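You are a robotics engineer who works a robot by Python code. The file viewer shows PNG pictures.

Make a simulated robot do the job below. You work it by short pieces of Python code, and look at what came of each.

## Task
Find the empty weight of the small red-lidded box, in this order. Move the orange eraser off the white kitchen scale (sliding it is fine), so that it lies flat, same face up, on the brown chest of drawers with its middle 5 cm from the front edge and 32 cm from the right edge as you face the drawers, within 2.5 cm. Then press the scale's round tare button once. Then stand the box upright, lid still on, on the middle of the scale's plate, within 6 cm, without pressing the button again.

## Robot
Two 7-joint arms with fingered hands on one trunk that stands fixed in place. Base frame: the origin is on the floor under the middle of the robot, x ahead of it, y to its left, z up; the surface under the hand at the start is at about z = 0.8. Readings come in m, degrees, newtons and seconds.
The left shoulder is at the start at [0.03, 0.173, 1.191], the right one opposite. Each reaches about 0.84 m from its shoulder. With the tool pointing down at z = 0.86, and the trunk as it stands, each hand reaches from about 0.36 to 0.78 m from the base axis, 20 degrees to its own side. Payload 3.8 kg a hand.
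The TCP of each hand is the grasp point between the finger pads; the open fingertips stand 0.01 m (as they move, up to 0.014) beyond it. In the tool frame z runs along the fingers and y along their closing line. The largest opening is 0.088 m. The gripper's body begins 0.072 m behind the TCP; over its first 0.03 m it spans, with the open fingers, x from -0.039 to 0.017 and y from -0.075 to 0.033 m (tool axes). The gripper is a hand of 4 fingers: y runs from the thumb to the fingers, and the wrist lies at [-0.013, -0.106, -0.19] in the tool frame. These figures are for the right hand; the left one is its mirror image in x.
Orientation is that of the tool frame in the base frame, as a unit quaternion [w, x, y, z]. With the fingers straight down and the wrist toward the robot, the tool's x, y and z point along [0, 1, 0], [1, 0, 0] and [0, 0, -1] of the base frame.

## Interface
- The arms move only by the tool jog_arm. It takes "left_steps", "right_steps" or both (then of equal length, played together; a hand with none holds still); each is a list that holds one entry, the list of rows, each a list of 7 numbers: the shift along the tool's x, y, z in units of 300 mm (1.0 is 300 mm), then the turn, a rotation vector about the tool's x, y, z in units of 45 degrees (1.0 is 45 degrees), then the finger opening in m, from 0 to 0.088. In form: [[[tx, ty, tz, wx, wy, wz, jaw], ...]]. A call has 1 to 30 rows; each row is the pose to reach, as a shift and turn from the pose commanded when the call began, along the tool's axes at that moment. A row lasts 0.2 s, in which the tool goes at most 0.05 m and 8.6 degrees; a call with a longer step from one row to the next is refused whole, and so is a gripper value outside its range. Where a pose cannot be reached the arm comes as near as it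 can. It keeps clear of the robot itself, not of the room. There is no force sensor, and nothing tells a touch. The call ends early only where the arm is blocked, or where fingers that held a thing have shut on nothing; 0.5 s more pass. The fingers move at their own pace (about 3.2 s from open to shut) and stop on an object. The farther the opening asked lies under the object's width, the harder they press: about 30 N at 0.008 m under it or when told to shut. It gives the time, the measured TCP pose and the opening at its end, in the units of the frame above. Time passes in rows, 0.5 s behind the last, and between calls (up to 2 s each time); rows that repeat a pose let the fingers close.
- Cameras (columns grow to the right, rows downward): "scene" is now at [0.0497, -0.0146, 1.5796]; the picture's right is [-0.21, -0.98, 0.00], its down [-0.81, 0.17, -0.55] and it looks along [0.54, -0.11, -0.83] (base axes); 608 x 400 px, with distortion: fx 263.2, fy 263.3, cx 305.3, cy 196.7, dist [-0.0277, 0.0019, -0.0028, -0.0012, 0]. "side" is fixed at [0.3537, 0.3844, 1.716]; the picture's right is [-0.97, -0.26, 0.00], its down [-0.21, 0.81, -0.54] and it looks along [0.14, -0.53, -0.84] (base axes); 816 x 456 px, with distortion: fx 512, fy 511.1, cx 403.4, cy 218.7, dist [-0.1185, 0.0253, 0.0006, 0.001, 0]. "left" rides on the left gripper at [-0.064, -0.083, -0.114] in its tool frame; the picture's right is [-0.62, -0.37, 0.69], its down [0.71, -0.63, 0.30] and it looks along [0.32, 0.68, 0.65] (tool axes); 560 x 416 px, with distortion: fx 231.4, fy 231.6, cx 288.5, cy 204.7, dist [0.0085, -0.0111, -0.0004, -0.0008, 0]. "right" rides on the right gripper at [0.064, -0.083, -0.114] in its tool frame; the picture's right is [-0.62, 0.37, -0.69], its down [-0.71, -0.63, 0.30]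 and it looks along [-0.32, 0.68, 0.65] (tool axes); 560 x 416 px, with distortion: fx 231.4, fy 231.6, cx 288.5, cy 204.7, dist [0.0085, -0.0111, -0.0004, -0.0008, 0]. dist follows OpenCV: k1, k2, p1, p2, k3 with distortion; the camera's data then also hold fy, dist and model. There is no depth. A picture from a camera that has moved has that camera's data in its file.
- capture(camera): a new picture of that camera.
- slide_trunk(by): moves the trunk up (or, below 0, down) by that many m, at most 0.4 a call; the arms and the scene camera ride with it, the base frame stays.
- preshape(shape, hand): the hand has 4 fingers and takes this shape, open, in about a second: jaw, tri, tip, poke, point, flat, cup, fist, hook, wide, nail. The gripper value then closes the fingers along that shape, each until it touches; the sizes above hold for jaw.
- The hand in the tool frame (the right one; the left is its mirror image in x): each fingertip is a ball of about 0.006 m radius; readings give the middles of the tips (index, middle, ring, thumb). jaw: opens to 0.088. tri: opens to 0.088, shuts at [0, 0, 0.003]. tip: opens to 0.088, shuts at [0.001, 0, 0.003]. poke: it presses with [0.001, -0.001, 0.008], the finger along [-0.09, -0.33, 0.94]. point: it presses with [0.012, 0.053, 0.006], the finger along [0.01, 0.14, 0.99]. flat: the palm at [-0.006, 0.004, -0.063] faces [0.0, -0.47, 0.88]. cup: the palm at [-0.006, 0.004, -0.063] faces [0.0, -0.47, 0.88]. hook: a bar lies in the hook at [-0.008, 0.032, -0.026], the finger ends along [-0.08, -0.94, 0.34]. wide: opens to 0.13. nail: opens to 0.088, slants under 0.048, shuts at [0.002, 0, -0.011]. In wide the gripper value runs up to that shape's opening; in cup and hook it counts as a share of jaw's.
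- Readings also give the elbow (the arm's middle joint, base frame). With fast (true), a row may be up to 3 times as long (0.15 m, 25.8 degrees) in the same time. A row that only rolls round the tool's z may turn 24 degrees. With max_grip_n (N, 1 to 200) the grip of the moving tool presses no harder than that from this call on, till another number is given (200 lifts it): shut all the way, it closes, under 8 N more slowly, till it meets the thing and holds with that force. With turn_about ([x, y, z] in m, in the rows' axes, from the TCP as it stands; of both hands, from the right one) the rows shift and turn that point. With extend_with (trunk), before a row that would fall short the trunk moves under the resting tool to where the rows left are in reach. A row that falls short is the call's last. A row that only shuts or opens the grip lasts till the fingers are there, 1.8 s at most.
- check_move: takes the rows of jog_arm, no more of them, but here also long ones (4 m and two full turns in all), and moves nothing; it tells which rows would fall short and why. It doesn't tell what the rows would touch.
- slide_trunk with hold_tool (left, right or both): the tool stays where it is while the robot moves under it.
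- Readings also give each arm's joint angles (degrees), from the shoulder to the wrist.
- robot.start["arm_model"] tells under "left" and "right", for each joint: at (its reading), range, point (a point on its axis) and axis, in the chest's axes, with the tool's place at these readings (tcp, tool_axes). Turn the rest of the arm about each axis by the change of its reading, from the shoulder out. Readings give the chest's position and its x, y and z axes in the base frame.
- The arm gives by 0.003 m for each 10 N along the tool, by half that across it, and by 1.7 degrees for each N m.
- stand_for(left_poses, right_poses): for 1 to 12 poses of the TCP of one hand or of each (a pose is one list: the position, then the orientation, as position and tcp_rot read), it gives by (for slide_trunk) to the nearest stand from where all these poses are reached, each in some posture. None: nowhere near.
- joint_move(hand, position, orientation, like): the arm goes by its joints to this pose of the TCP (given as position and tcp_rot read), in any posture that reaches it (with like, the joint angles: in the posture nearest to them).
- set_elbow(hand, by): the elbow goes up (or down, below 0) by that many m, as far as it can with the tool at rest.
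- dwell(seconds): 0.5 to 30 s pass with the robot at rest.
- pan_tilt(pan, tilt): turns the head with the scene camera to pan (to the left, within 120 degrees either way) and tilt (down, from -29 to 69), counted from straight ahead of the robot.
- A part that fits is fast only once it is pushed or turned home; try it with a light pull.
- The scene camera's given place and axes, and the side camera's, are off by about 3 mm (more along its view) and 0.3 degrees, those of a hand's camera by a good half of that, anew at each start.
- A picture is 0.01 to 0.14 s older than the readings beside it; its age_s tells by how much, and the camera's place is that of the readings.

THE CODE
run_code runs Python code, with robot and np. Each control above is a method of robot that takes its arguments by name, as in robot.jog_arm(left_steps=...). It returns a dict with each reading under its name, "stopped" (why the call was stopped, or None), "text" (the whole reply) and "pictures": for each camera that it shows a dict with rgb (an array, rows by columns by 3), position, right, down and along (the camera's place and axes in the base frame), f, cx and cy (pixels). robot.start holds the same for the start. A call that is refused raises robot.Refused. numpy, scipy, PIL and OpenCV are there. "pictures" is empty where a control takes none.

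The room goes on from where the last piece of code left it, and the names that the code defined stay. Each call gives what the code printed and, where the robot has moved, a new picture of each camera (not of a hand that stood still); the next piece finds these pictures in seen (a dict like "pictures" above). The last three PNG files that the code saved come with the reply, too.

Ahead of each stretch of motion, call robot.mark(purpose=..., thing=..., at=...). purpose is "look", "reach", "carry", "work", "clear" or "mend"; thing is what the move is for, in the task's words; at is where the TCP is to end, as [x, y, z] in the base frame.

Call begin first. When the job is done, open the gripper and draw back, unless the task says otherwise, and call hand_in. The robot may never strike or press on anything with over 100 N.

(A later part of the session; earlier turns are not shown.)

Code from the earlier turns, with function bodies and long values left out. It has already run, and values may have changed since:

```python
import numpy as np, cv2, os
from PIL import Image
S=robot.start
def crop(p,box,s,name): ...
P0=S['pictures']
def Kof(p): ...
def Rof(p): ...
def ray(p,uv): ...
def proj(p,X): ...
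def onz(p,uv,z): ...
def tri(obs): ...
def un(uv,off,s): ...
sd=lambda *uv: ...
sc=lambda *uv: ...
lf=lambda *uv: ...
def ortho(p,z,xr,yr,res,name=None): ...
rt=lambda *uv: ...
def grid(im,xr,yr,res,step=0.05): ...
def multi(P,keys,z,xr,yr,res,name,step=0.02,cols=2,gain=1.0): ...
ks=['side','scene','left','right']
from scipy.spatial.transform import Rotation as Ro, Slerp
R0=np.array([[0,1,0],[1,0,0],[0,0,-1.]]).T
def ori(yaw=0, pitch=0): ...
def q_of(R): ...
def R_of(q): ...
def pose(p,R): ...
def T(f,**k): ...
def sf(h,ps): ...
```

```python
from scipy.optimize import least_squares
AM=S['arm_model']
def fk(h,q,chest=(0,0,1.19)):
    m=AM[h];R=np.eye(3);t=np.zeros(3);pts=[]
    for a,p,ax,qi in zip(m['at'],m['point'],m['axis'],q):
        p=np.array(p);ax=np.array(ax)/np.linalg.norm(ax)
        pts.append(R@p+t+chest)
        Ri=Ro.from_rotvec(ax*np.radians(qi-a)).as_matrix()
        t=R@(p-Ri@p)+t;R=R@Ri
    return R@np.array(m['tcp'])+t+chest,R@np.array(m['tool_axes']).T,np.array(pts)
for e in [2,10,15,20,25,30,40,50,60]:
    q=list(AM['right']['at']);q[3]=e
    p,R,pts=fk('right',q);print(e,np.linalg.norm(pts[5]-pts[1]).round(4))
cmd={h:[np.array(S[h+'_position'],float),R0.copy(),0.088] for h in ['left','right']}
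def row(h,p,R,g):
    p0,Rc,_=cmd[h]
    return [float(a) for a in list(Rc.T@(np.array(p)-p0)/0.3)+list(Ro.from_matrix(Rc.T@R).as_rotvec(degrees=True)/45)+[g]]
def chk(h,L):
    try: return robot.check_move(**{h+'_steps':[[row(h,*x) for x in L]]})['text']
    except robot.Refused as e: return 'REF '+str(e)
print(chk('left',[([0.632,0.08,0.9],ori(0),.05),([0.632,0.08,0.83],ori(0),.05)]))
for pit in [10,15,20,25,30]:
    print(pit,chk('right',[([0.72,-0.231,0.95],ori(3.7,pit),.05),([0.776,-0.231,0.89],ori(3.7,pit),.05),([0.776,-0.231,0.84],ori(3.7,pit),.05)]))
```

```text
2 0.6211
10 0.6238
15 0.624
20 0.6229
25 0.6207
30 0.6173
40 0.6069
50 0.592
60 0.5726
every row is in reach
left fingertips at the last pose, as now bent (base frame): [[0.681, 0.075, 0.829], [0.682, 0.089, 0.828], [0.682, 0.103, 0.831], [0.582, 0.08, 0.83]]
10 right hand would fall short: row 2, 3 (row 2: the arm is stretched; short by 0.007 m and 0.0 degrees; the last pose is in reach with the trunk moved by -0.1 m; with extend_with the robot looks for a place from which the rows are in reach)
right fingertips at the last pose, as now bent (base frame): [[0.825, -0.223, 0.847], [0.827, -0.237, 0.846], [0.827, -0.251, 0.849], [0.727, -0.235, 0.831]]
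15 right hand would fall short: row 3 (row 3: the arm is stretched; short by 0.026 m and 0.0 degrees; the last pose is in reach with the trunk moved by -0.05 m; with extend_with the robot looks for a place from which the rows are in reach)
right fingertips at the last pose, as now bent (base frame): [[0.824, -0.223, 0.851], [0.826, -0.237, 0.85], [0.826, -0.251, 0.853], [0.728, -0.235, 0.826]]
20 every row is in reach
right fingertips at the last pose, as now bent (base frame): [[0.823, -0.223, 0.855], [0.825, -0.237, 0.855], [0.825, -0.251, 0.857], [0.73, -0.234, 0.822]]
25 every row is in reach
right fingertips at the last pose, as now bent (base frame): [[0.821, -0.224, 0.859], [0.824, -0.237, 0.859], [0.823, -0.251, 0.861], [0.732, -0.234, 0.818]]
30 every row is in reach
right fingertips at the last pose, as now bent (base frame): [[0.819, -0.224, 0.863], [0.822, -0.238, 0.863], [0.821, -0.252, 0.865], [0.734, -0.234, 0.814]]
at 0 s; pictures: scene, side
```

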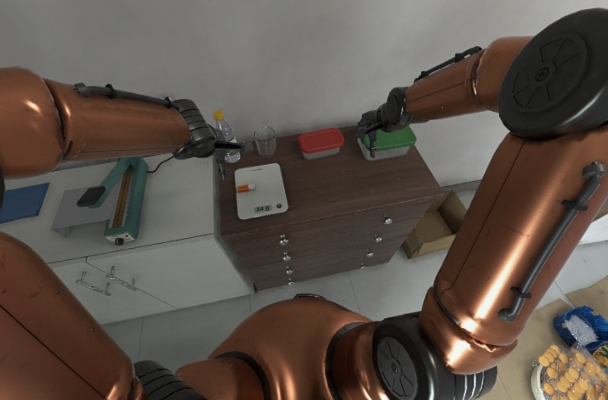

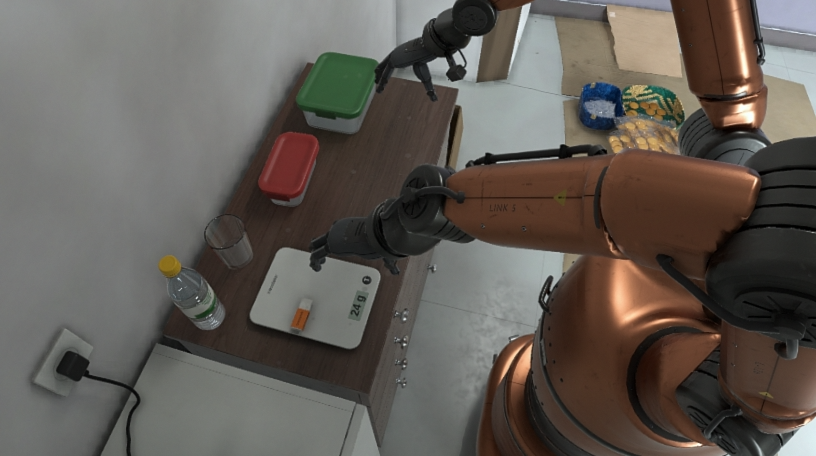

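```python
print('sealer handle',tri([(P0['scene'],np.array([90,197.])),(P0['left'],np.array([193,378.]))]))
robot.mark(purpose='reach',thing='orange eraser',at=[0.632,0.081,0.83])
r=T(robot.slide_trunk,by=-0.15)
r=T(robot.preshape,shape='tri',hand='right')
```

```text
sealer handle (array([0.5597, 0.4867, 0.9834]), [[-0.3, -0.6], [0.9, 0.6]])
time: 2.4
left_position: [0.4921, 0.086, 0.9667]
left_tcp_rot: [0.0, 0.707, 0.707, 0.0]
left_gripper_width: 0.0878
left_shape: jaw
left_fingertips: [[-0.0055, 0.049, 0.002], [0.009, 0.0499, 0.0027], [0.0237, 0.0501, 0.0005], [0.0003, -0.0491, 0.0011]]
left_joint angles: [-35.4, 22.9, -21.7, 117.6, -65.3, 20.0, 69.5]
left_elbow: [0.1674, 0.198, 1.3347]
right_position: [0.5228, -0.2832, 0.9268]
right_tcp_rot: [0.0, 0.707, 0.707, 0.001]
right_gripper_width: 0.0879
right_shape: jaw
right_fingertips: [[0.0047, 0.0493, 0.0017], [-0.0089, 0.0498, 0.0024], [-0.0224, 0.0498, -0.0005], [0.0003, -0.0505, 0.0012]]
right_joint angles: [0.0, 22.3, -15.6, 110.3, -15.8, 7.7, -4.3]
right_elbow: [0.1825, -0.2812, 1.3074]
trunk travel left (down, up): [-0.048, 0.542]
chest position: [0.0001, 0.0007, 1.041]
chest axes: [[1.0, 0.0, -0.0003], [0.0, 1.0, 0.0001], [0.0003, -0.0001, 1.0]]
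head pan, tilt: [-11.9, 56.3]
time: 3.3
left_position: [0.4928, 0.0865, 0.968]
left_tcp_rot: [0.0, 0.707, 0.707, 0.0]
left_gripper_width: 0.0878
left_shape: jaw
left_fingertips: [[-0.0055, 0.049, 0.002], [0.009, 0.0499, 0.0027], [0.0237, 0.0501, 0.0005], [0.0003, -0.0491, 0.0011]]
left_joint angles: [-35.4, 22.9, -21.7, 117.6, -65.3, 19.9, 69.5]
left_elbow: [0.1674, 0.198, 1.3347]
right_position: [0.5227, -0.2832, 0.9258]
right_tcp_rot: [0.0, 0.707, 0.707, 0.001]
right_gripper_width: 0.0862
right_shape: tri
right_fingertips: [[0.0069, 0.0488, 0.002], [-0.0071, 0.0503, 0.0029], [-0.0211, -0.0062, -0.0419], [0.0003, -0.0505, 0.0012]]
right_joint angles: [0.0, 22.4, -15.6, 110.4, -15.8, 7.6, -4.3]
right_elbow: [0.1825, -0.2812, 1.3074]
trunk travel left (down, up): [-0.048, 0.542]
chest position: [0.0001, 0.0007, 1.0409]
chest axes: [[1.0, 0.0, -0.0003], [0.0, 1.0, 0.0001], [0.0003, -0.0001, 1.0]]
head pan, tilt: [-11.9, 56.3]
at 3 s; pictures: scene, right, left, side
```

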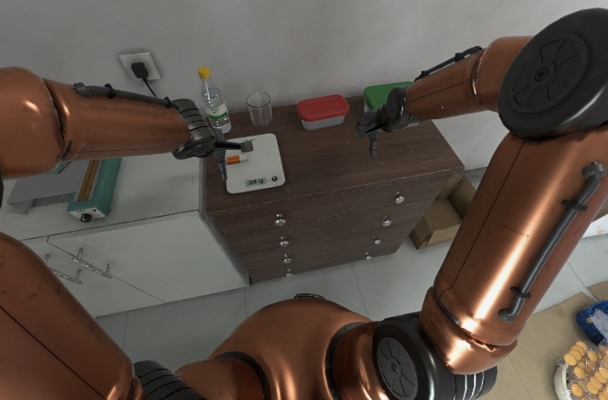

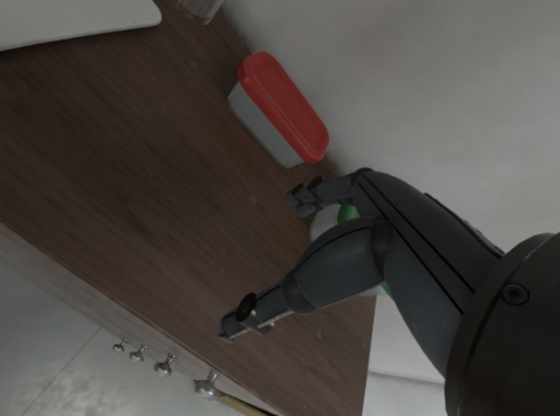

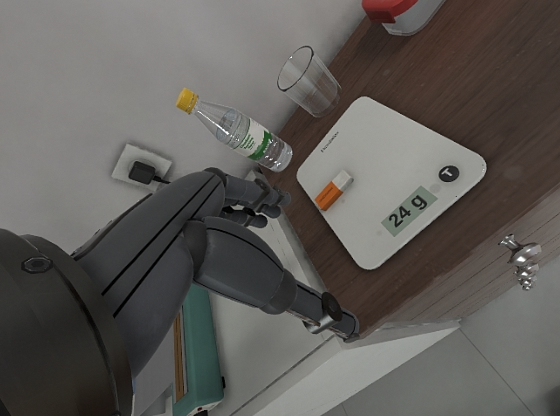

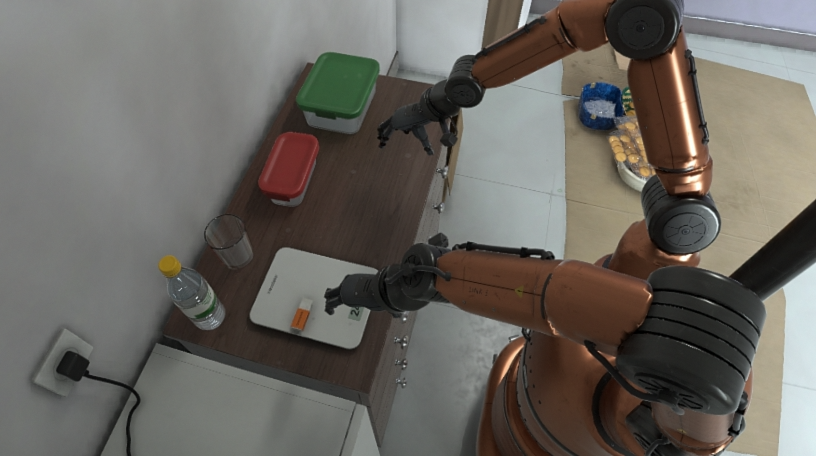

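```python
P1=dict(seen)
for h in cmd: cmd[h][0]=cmd[h][0]+[0,0,-0.15]
cmd['right'][0]=np.array([0.5225,-0.283,0.9264]); cmd['left'][0]=np.array([0.4925,0.0862,0.967])
for k in ['left','right']: print(P1[k]['position'],P1[k]['along'])
multi(P1,[P0['left'],'left','scene','right'],0.816,(0.49,0.75),(-0.08,0.14),0.0004,'a.png',gain=1.3)
multi(P1,[P0['right'],'right','left','side'],0.80,(0.45,0.87),(-0.42,-0.02),0.0007,'b.png',gain=2,step=0.05)
from scipy.interpolate import CubicSpline,PchipInterpolator
def path(h,wps,g=None,n=None,v=0.035,w=6.5,gspan=(0,0.8)):
    """wps: list of (p,R); smooth curve from the commanded pose, eased at both ends"""
    p0,Rc,g0=cmd[h]
    ps=np.array([p0]+[np.array(x[0],float) for x in wps]);Rs=Ro.from_matrix([Rc]+[x[1] for x in wps])
    d=np.maximum(np.linalg.norm(np.diff(ps,axis=0),axis=1)/v,np.degrees((Rs[:-1].inv()*Rs[1:]).magnitude())/w)+1e-6
    s=np.r_[0,np.cumsum(d)]
    if n is None: n=max(2,int(np.ceil(s[-1]*1.5)))
    f=PchipInterpolator(s,ps);sl=Slerp(s,Rs);L=[]
    if g is None: g=g0
    for i in range(1,n+1):
        t=i/n;u=min(s[-1],s[-1]*(3*t*t-2*t**3))
        a=np.clip((t-gspan[0])/(gspan[1]-gspan[0]),0,1)
        L.append((f(u),sl(u).as_matrix(),float(g0+(g-g0)*a)))
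    return L
def go(left=None,right=None,**k):
    a={h+'_steps':[[row(h,*x) for x in L]] for h,L in (('left',left),('right',right)) if L}
    r=robot.jog_arm(**a,**k)
    print('stopped:',r['stopped'],'t',r['time'],'chest',r['chest position'])
    for h,L in (('left',left),('right',right)):
        if L:
            cmd[h]=[np.array(L[-1][0],float),L[-1][1],L[-1][2]]
            print(h,'cmd',cmd[h][0].round(4),'got',r[h+'_position'],'rot err',Ro.from_matrix(cmd[h][1].T@R_of(r[h+'_tcp_rot'])).as_rotvec(degrees=True).round(2),'w',r[h+'_gripper_width'],'\n tips',r[h+'_fingertips'],'\n q',r[h+'_joint angles'],'elbow',r[h+'_elbow'])
    if r['stopped']: print(r['text'])
    return r
def chk2(left=None,right=None):
    a={h+'_steps':[[row(h,*x) for x in L]] for h,L in (('left',left),('right',right)) if L}
    try: print(robot.check_move(**a)['text'])
    except robot.Refused as e: print('REF',e)
LR=path('right',[([0.632,0.081,0.868],ori(0))],g=0.048,n=17)
LL=path('left',[([0.41,0.33,1.0],ori(20))],n=13); LL+= [LL[-1]]*4
chk2(LL,LR)
```

```text
[0.4097 0.0238 1.0827] [ 0.6832  0.3227 -0.6551]
[ 0.4407 -0.2209  1.0424] [ 0.6839 -0.324  -0.6536]
every row is in reach
left fingertips at the last pose, as now bent (base frame): [[0.458, 0.342, 0.999], [0.454, 0.356, 0.998], [0.449, 0.369, 1.001], [0.363, 0.313, 1.0]]
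right fingertips at the last pose, as now bent (base frame): [[0.681, 0.088, 0.866], [0.682, 0.074, 0.865], [0.626, 0.06, 0.91], [0.582, 0.081, 0.867]]
at 3 s; pictures: scene, side, a.png, b.png
```

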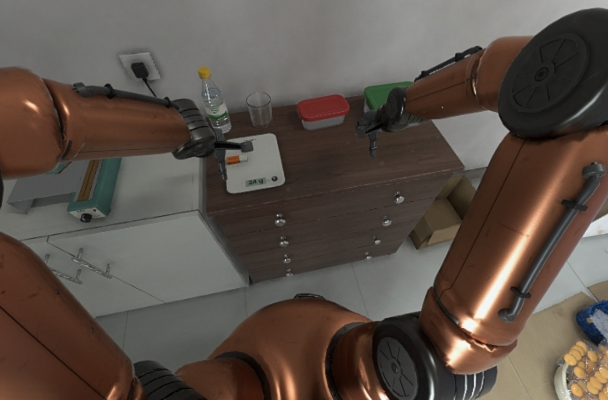

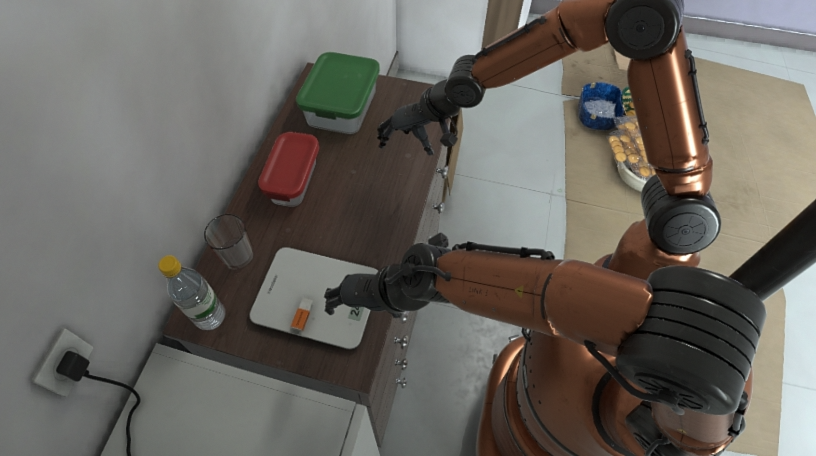

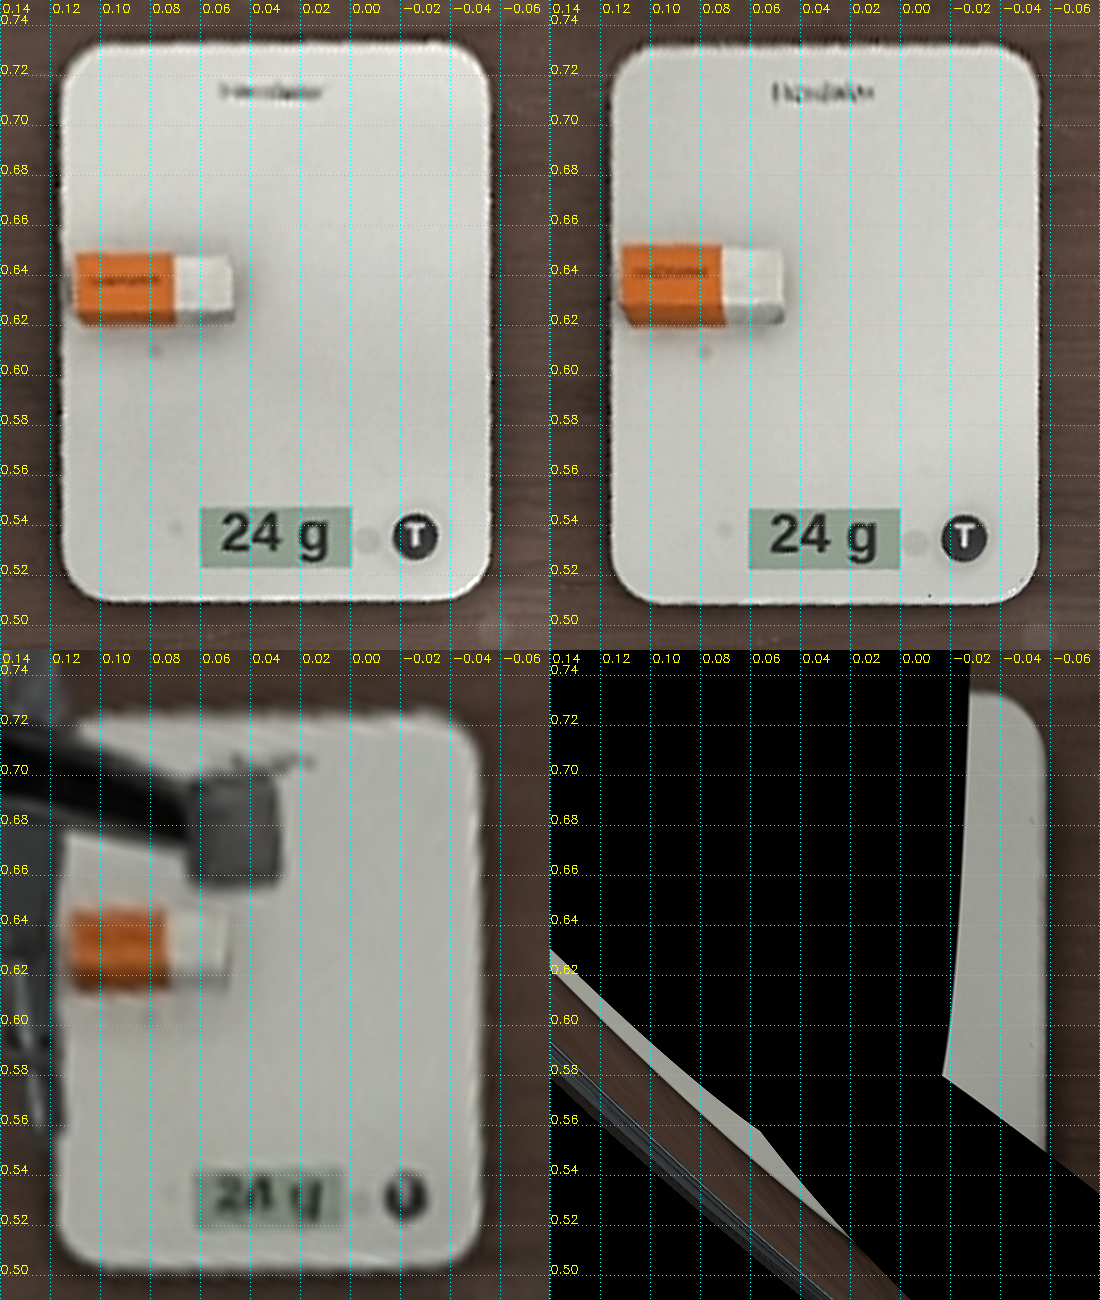

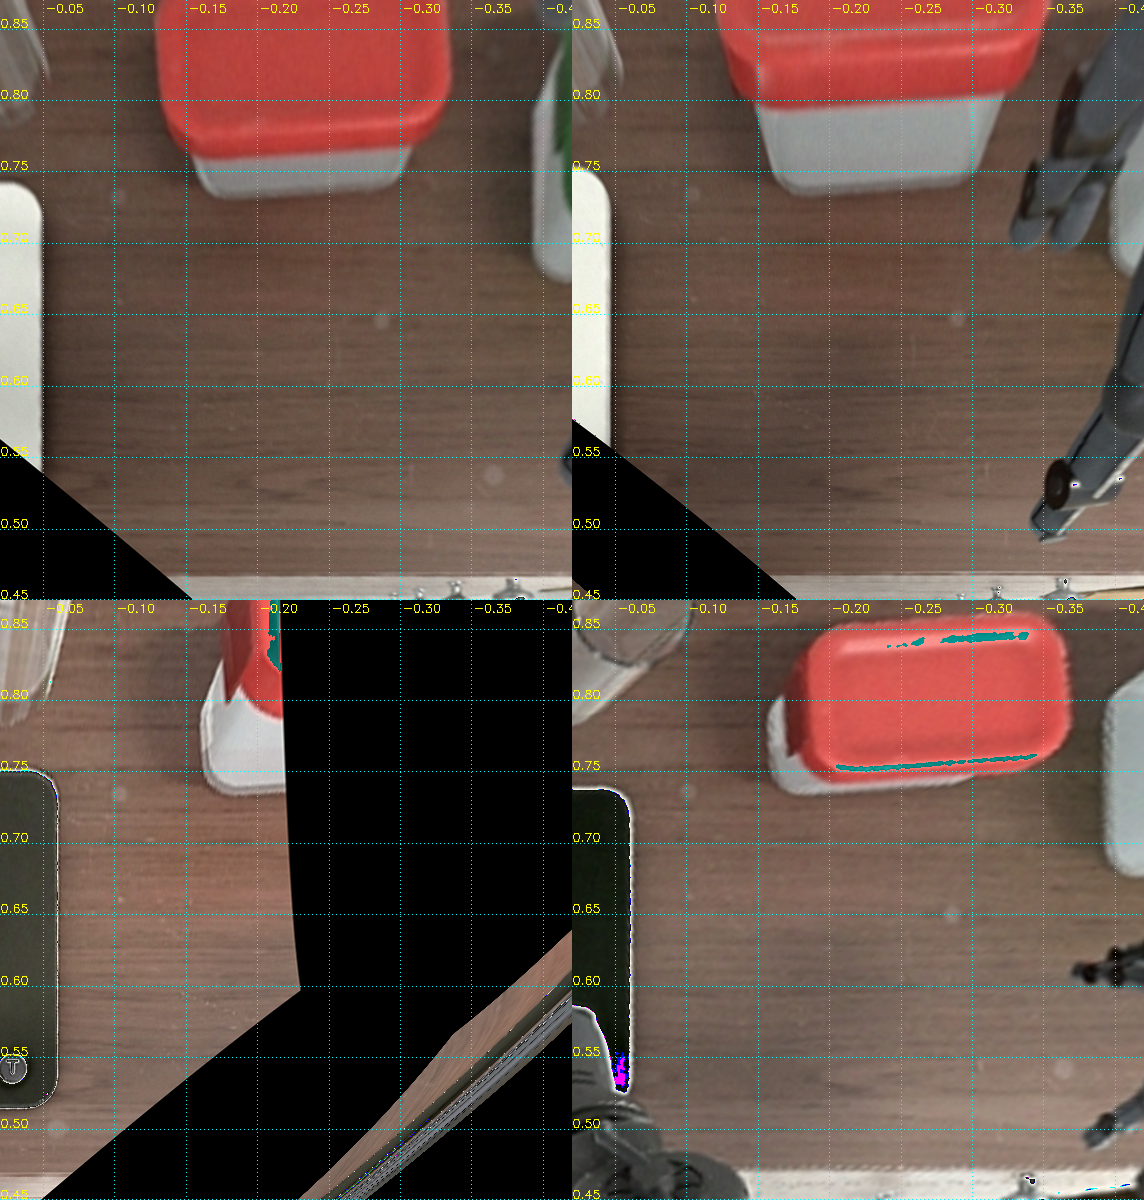

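```python
robot.mark(purpose='reach',thing='orange eraser',at=[0.632,0.081,0.83])
r=go(LL,LR)
```

```text
stopped: None t 7.1 chest [0.0001, 0.001, 1.0409]
left cmd [0.41 0.33 1.  ] got [0.4094, 0.33, 0.9998] rot err [-0.25  0.04 -0.04] w 0.0878 
 tips [[-0.0055, 0.049, 0.002], [0.009, 0.0499, 0.0027], [0.0237, 0.0501, 0.0005], [0.0003, -0.0491, 0.0011]] 
 q [-21.7, -3.7, -35.1, 127.3, -63.2, 23.1, 52.0] elbow [0.0438, 0.2978, 1.3375]
right cmd [0.632 0.081 0.868] got [0.6302, 0.0814, 0.8673] rot err [-0.08  0.08  0.  ] w 0.0466 
 tips [[0.0069, 0.0305, 0.003], [-0.0063, 0.0297, 0.0034], [-0.0212, -0.0064, -0.0473], [0.0008, -0.0298, 0.0022]] 
 q [-45.1, 70.5, -38.4, 68.8, 0.2, 23.2, 30.7] elbow [0.2663, -0.0054, 1.188]
at 7 s; pictures: scene, right, left, side
```

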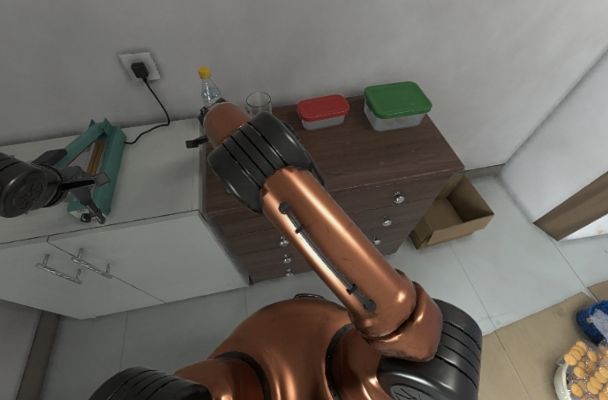

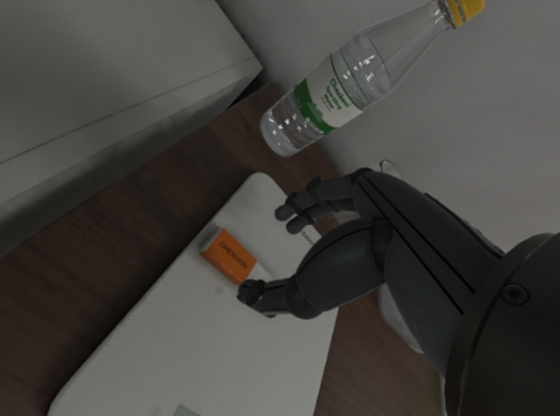

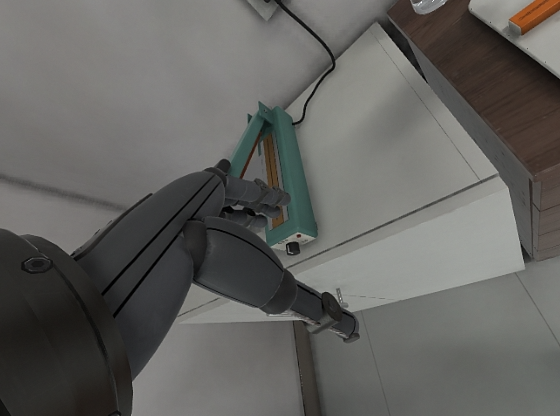

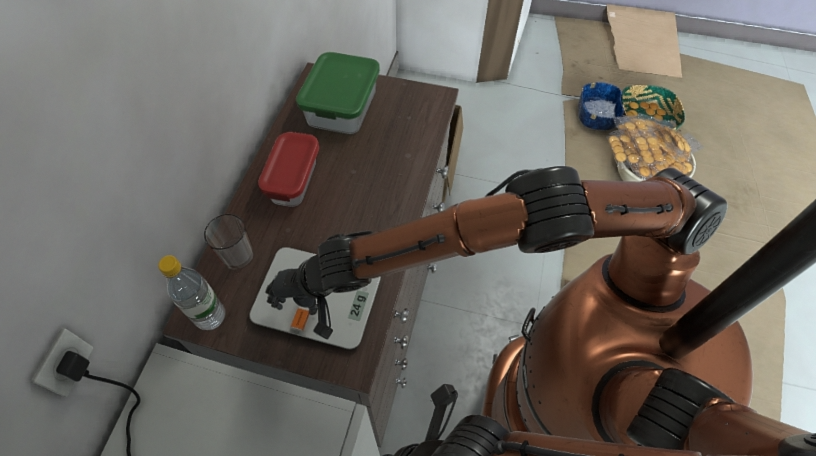

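```python
P2=dict(seen); r2=r
print(P2['right']['position'])
multi(P2,[P1['left'],'right'],0.816,(0.52,0.75),(-0.02,0.14),0.0003,'a.png',gain=1.3)
multi(P2,[P1['left'],'right'],0.828,(0.59,0.68),(0.03,0.13),0.0002,'b.png',gain=1.3,step=0.01)
def tipsW(r,h='right'):
    return np.array(r[h+'_position'])+np.array(r[h+'_fingertips'])@R_of(r[h+'_tcp_rot']).T
def over(p,pts,box,s,name,gain=1.5,rad=0.006):
    im=np.clip(p['rgb'].astype(float)*gain,0,255).astype(np.uint8)[box[1]:box[3],box[0]:box[2]]
    im=cv2.resize(im,None,fx=s,fy=s,interpolation=cv2.INTER_CUBIC)
    for X in pts:
        u=proj(p,X)[0];c=(u-box[:2]+.5)*s-.5
        rr=rad*p['f']/((X-p['position'])@p['along'])*s
        cv2.circle(im,(int(c[0]),int(c[1])),int(max(2,rr)),(0,255,0),1)
    Image.fromarray(im).save(name)
over(P2['right'],tipsW(r),(170,160,370,340),5,'c.png')
```

```text
[0.5482 0.1444 0.9839]
at 7 s; pictures: a.png, b.png, c.png
```

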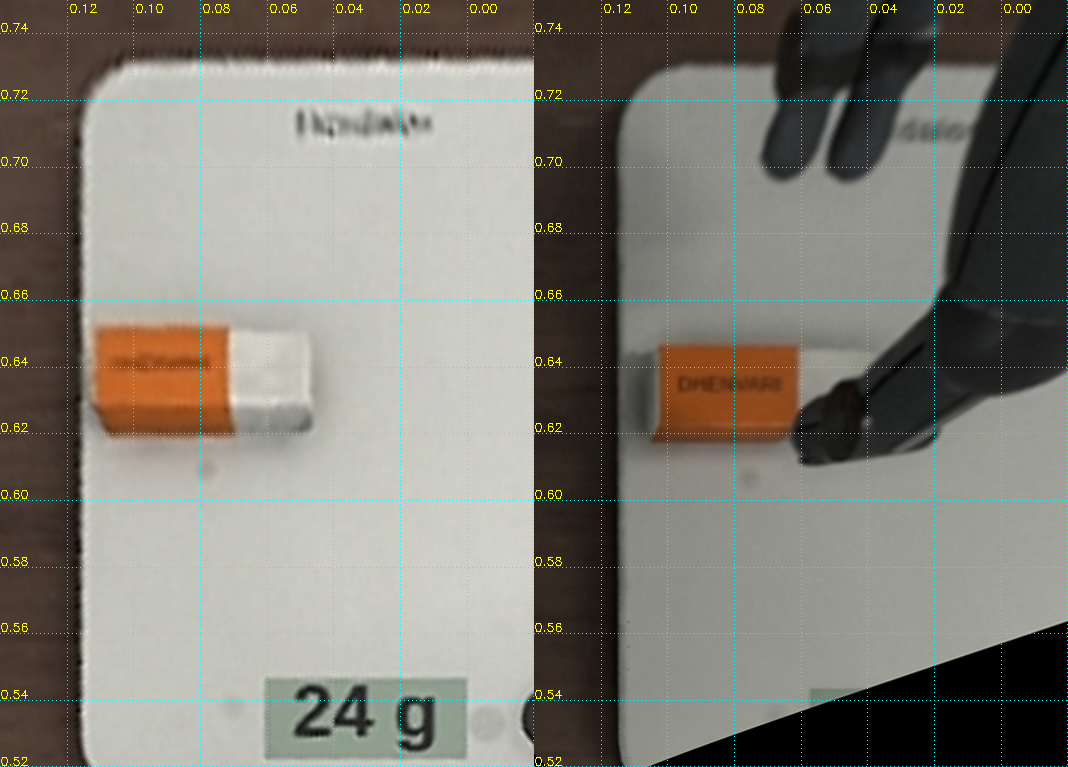

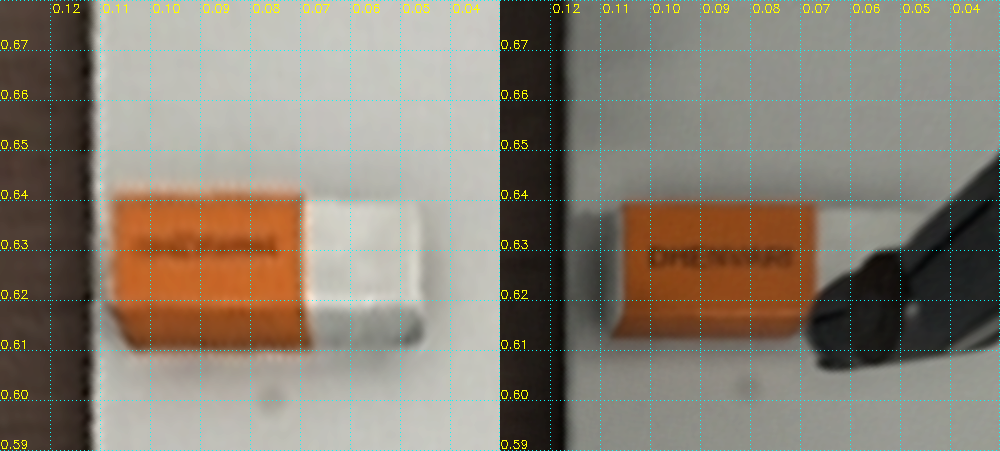

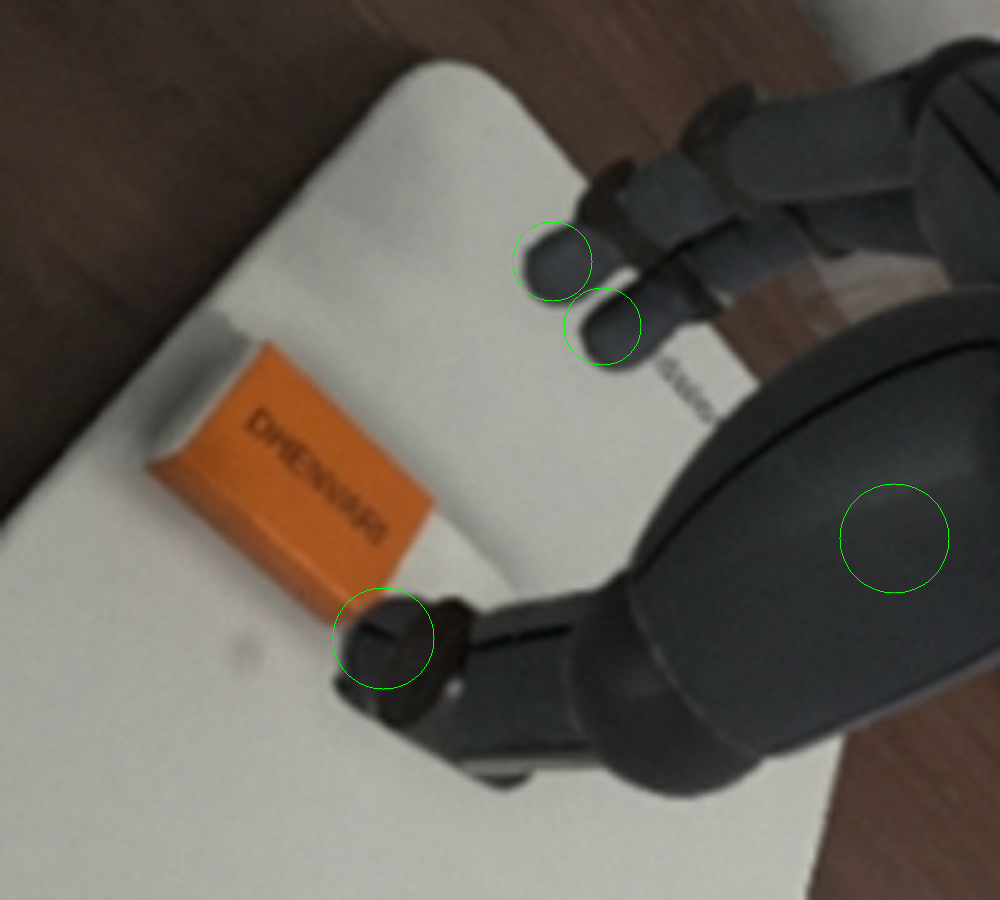

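```python
robot.mark(purpose='reach',thing='orange eraser',at=[0.631,0.079,0.8265])
L=path('right',[([0.631,0.079,0.8265],ori(0))],g=0.04,n=5)
L+=[(L[-1][0],L[-1][1],0.012)]
r=go(right=L,max_grip_n=8)
```

```text
stopped: None t 9.5 chest [-0.0002, 0.0009, 1.0409]
right cmd [0.631  0.079  0.8265] got [0.6308, 0.0792, 0.8267] rot err [0.08 0.08 0.  ] w 0.0207 
 tips [[0.0065, 0.0151, 0.0026], [-0.0069, 0.014, 0.0027], [-0.0212, -0.0064, -0.0498], [0.0001, -0.0163, 0.0021]] 
 q [-43.8, 74.3, -38.1, 69.3, 0.7, 18.9, 31.7] elbow [0.2757, -0.0046, 1.1675]
at 9 s; pictures: scene, right, side
```

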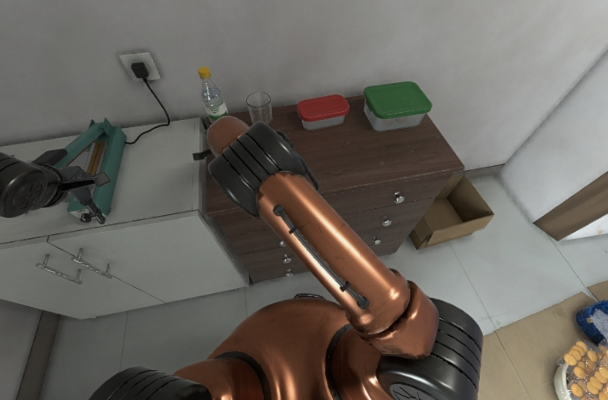

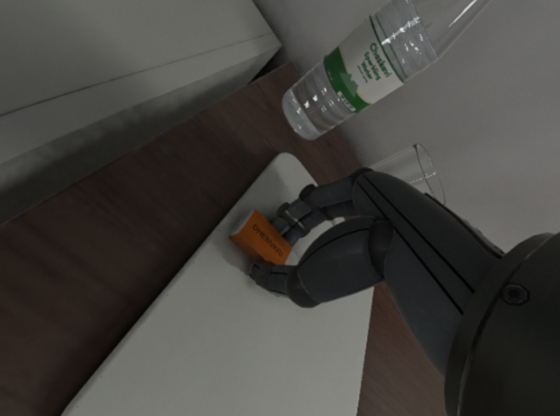

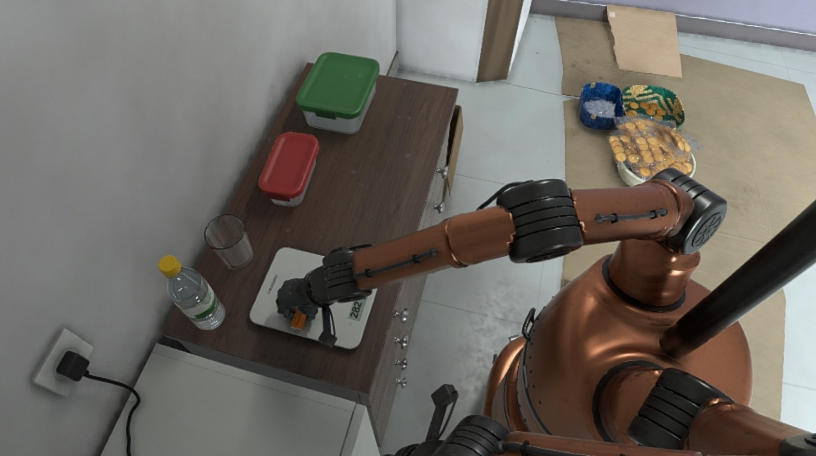

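```python
P3=dict(seen); r3=r
E=[np.array([x,y,z]) for x in (0.6175,0.640) for y in (0.067,0.106) for z in (0.8155,0.8275)]
over(P3['right'],E,(200,170,340,310),7,'a.png',gain=2,rad=0.0005)
over(P2['right'],E,(170,180,310,320),7,'b.png',gain=2,rad=0.0005)
crop(P3['side'],(240,240,400,360),6,'c.png')
```

```text
at 9 s; pictures: a.png, b.png, c.png
```

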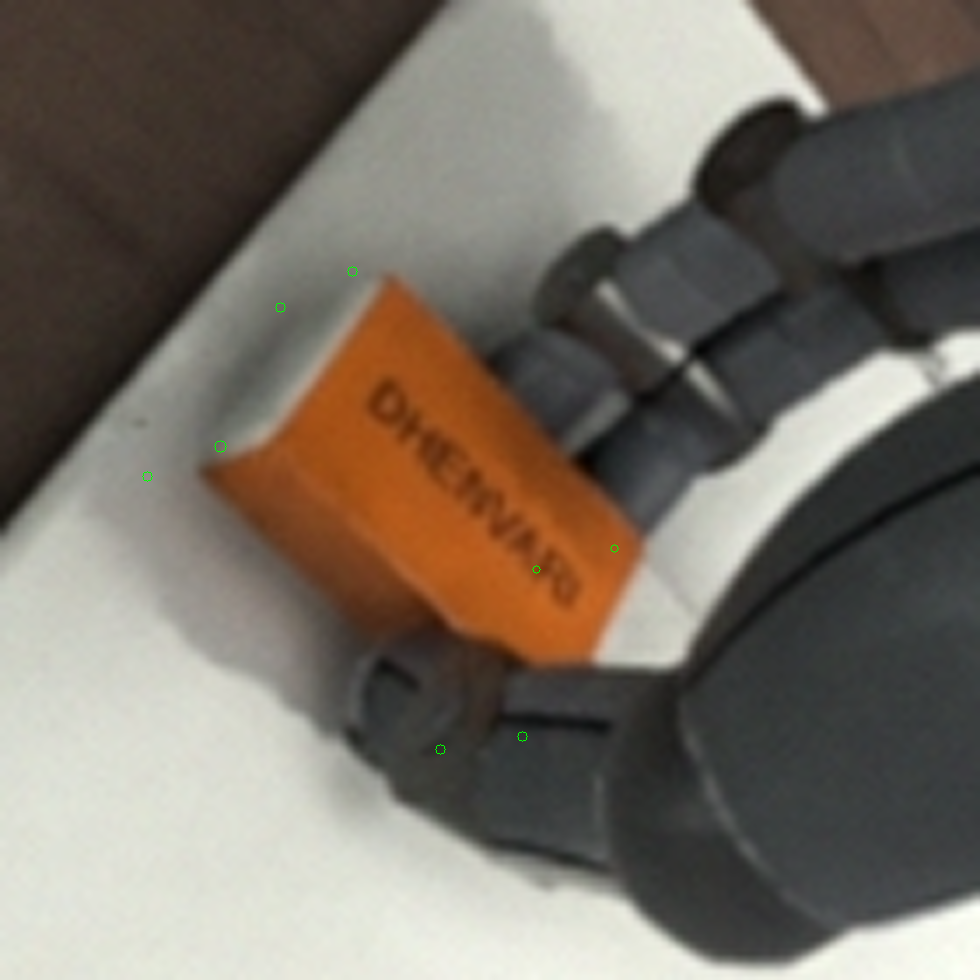

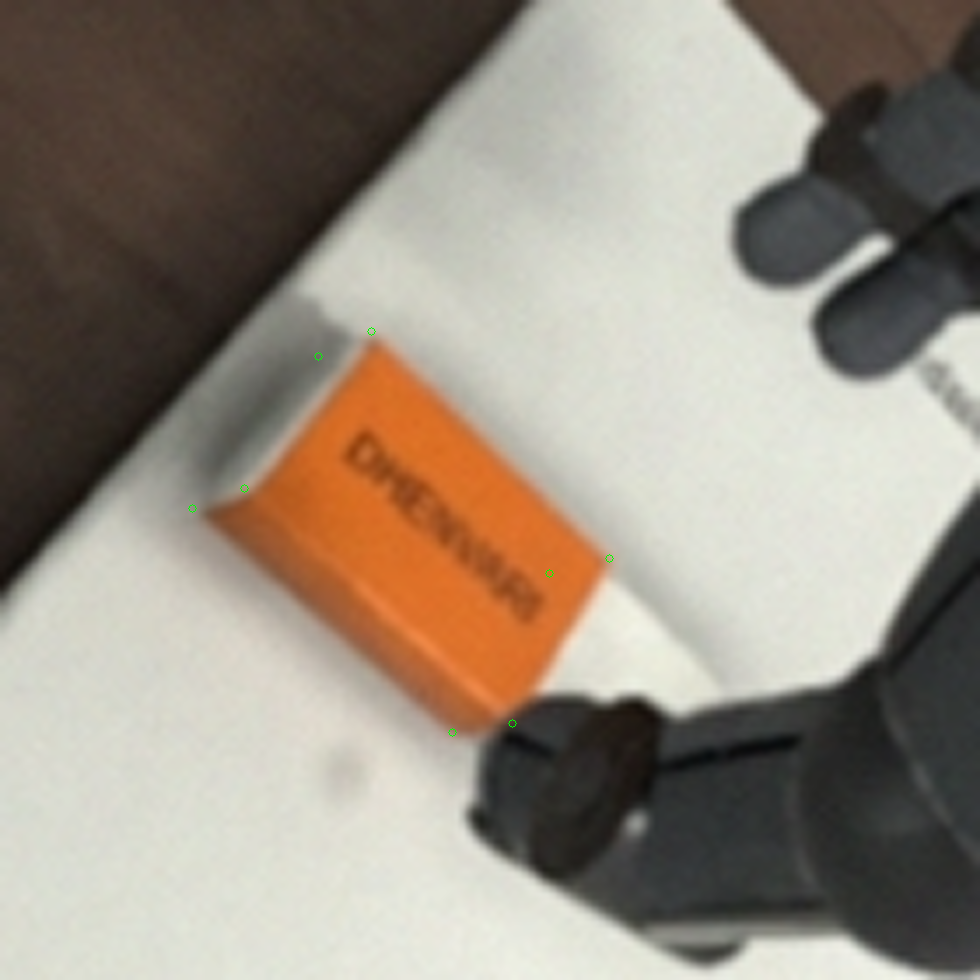

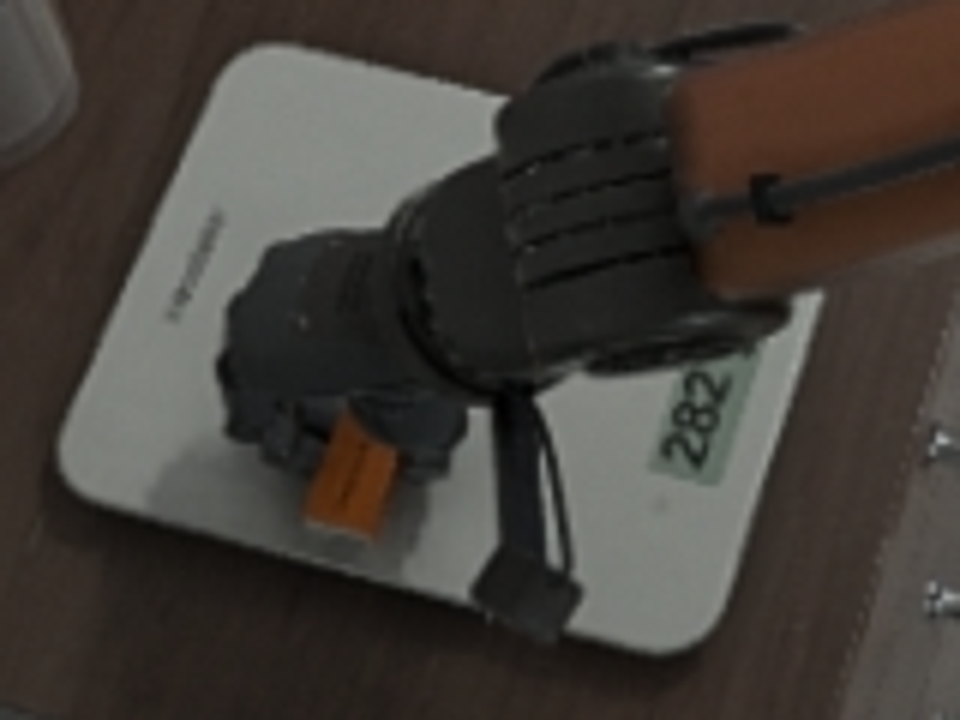

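```python
robot.mark(purpose='carry',thing='orange eraser',at=[0.520,-0.293,0.812])
L=path('right',[([0.629,0.072,0.862],ori(0)),([0.575,-0.11,0.878],ori(0)),([0.522,-0.286,0.852],ori(0)),([0.520,-0.293,0.826],ori(0))],n=19)
r=go(right=L)
```

```text
stopped: None t 13.8 chest [-0.0, 0.0008, 1.0409]
right cmd [ 0.52  -0.293  0.826] got [0.5206, -0.2919, 0.8259] rot err [-0.08  0.08  0.  ] w 0.0196 
 tips [[0.0065, 0.0151, 0.0026], [-0.0063, 0.0141, 0.0033], [-0.021, -0.0039, -0.0553], [0.0001, -0.0163, 0.0021]] 
 q [7.2, 34.7, -14.8, 111.8, -23.8, -7.5, 1.6] elbow [0.2382, -0.2927, 1.2606]
at 14 s; pictures: scene, right, side
```

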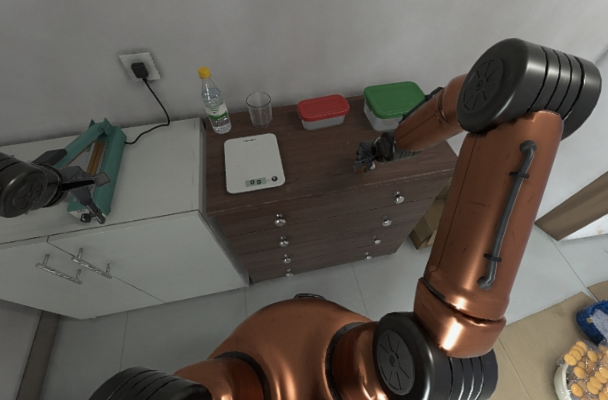

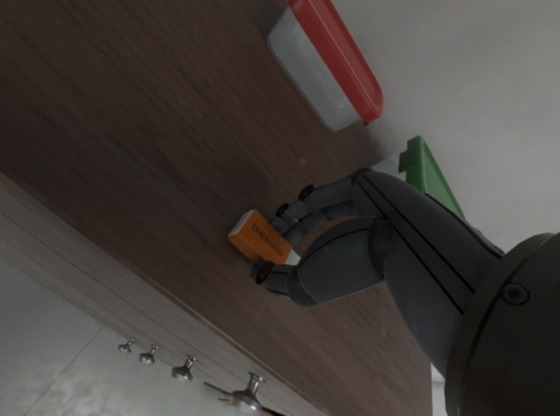

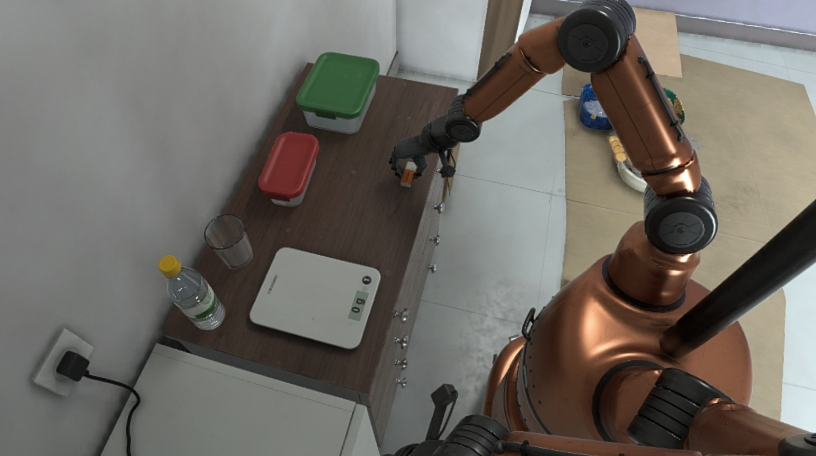

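```python
P4=dict(seen); r4=r
multi(P4,[P0['right'],P1['right'],'right','side'],0.801,(0.44,0.80),(-0.66,-0.08),0.0009,'a.png',gain=2.0,step=0.05)
def hp(im):
    g=im.astype(np.float32).mean(2); return cv2.GaussianBlur(g,(0,0),2)-cv2.GaussianBlur(g,(0,0),12)
def sweep(pa,pb,zs,xr,yr):
    out=[]
    for z in zs:
        a=hp(ortho(pa,z,xr,yr,0.0006));b=hp(ortho(pb,z,xr,yr,0.0006))
        out.append(np.corrcoef(a.ravel(),b.ravel())[0,1])
    i=int(np.argmax(out)); return round(zs[i],4),round(out[i],2)
zs=np.arange(0.79,0.812,0.0005)
print(sweep(P0['right'],P4['right'],zs,(0.55,0.70),(-0.28,-0.12)),sweep(P1['right'],P4['right'],zs,(0.55,0.70),(-0.28,-0.12)),sweep(P0['right'],P1['right'],zs,(0.55,0.70),(-0.30,-0.12)),sweep(P0['left'],P1['left'],zs,(0.58,0.70),(-0.18,-0.08)))
```

```text
(np.float64(0.802), np.float64(0.86)) (np.float64(0.8005), np.float64(0.84)) (np.float64(0.805), np.float64(0.83)) (np.float64(0.7935), np.float64(0.93))
at 14 s; pictures: a.png
```

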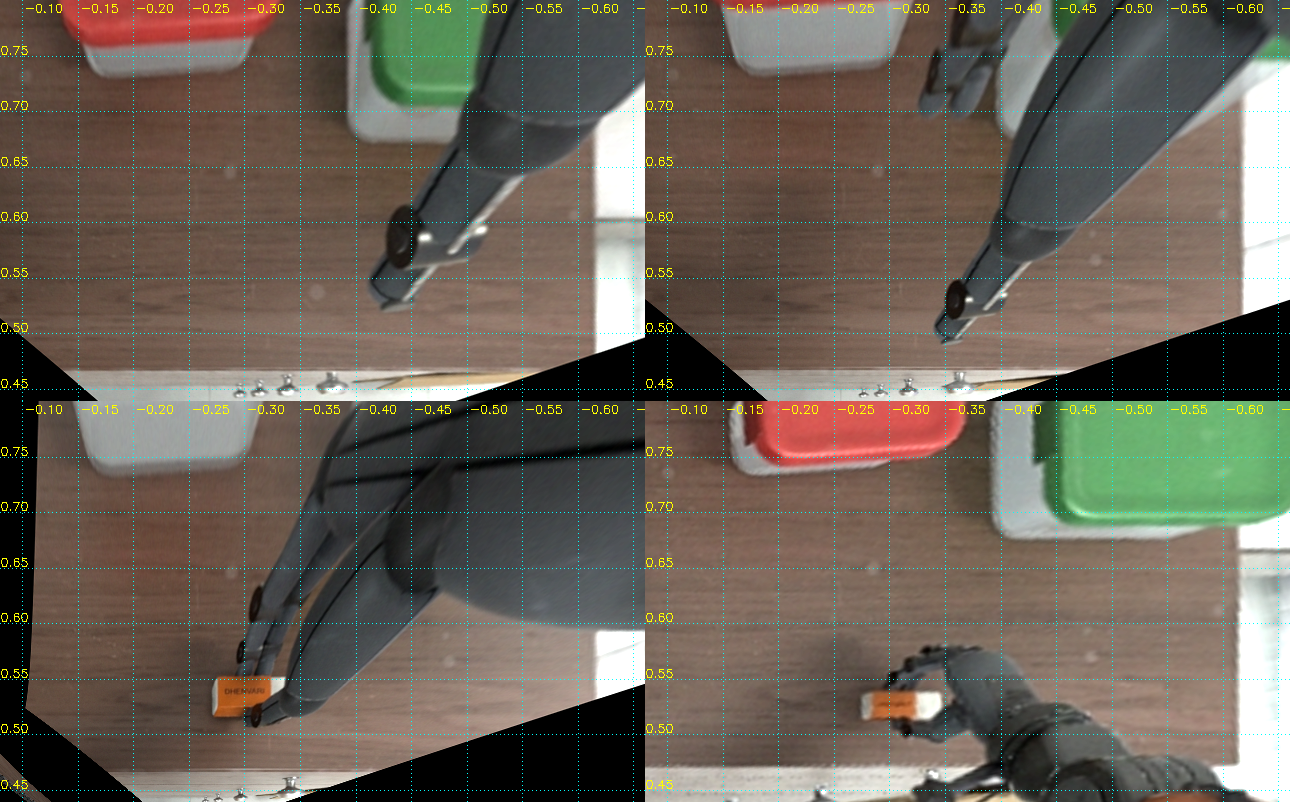

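```python
robot.mark(purpose='carry',thing='orange eraser',at=[0.519,-0.293,0.8118])
L=path('right',[([0.519,-0.293,0.8118],ori(0))],n=3)
L+=[(L[-1][0],L[-1][1],0.042)]
r=go(right=L)
```

```text
stopped: None t 15.6 chest [-0.0, 0.0008, 1.0409]
right cmd [ 0.519  -0.293   0.8118] got [0.5202, -0.2925, 0.8123] rot err [-0.08  0.08  0.  ] w 0.0413 
 tips [[0.0072, 0.0269, 0.003], [-0.0071, 0.0271, 0.0031], [-0.0202, -0.0056, -0.0465], [0.0002, -0.0268, 0.0009]] 
 q [7.4, 36.7, -15.5, 111.9, -23.5, -9.7, 1.4] elbow [0.2493, -0.2915, 1.2525]
at 16 s; pictures: scene, right, side
```

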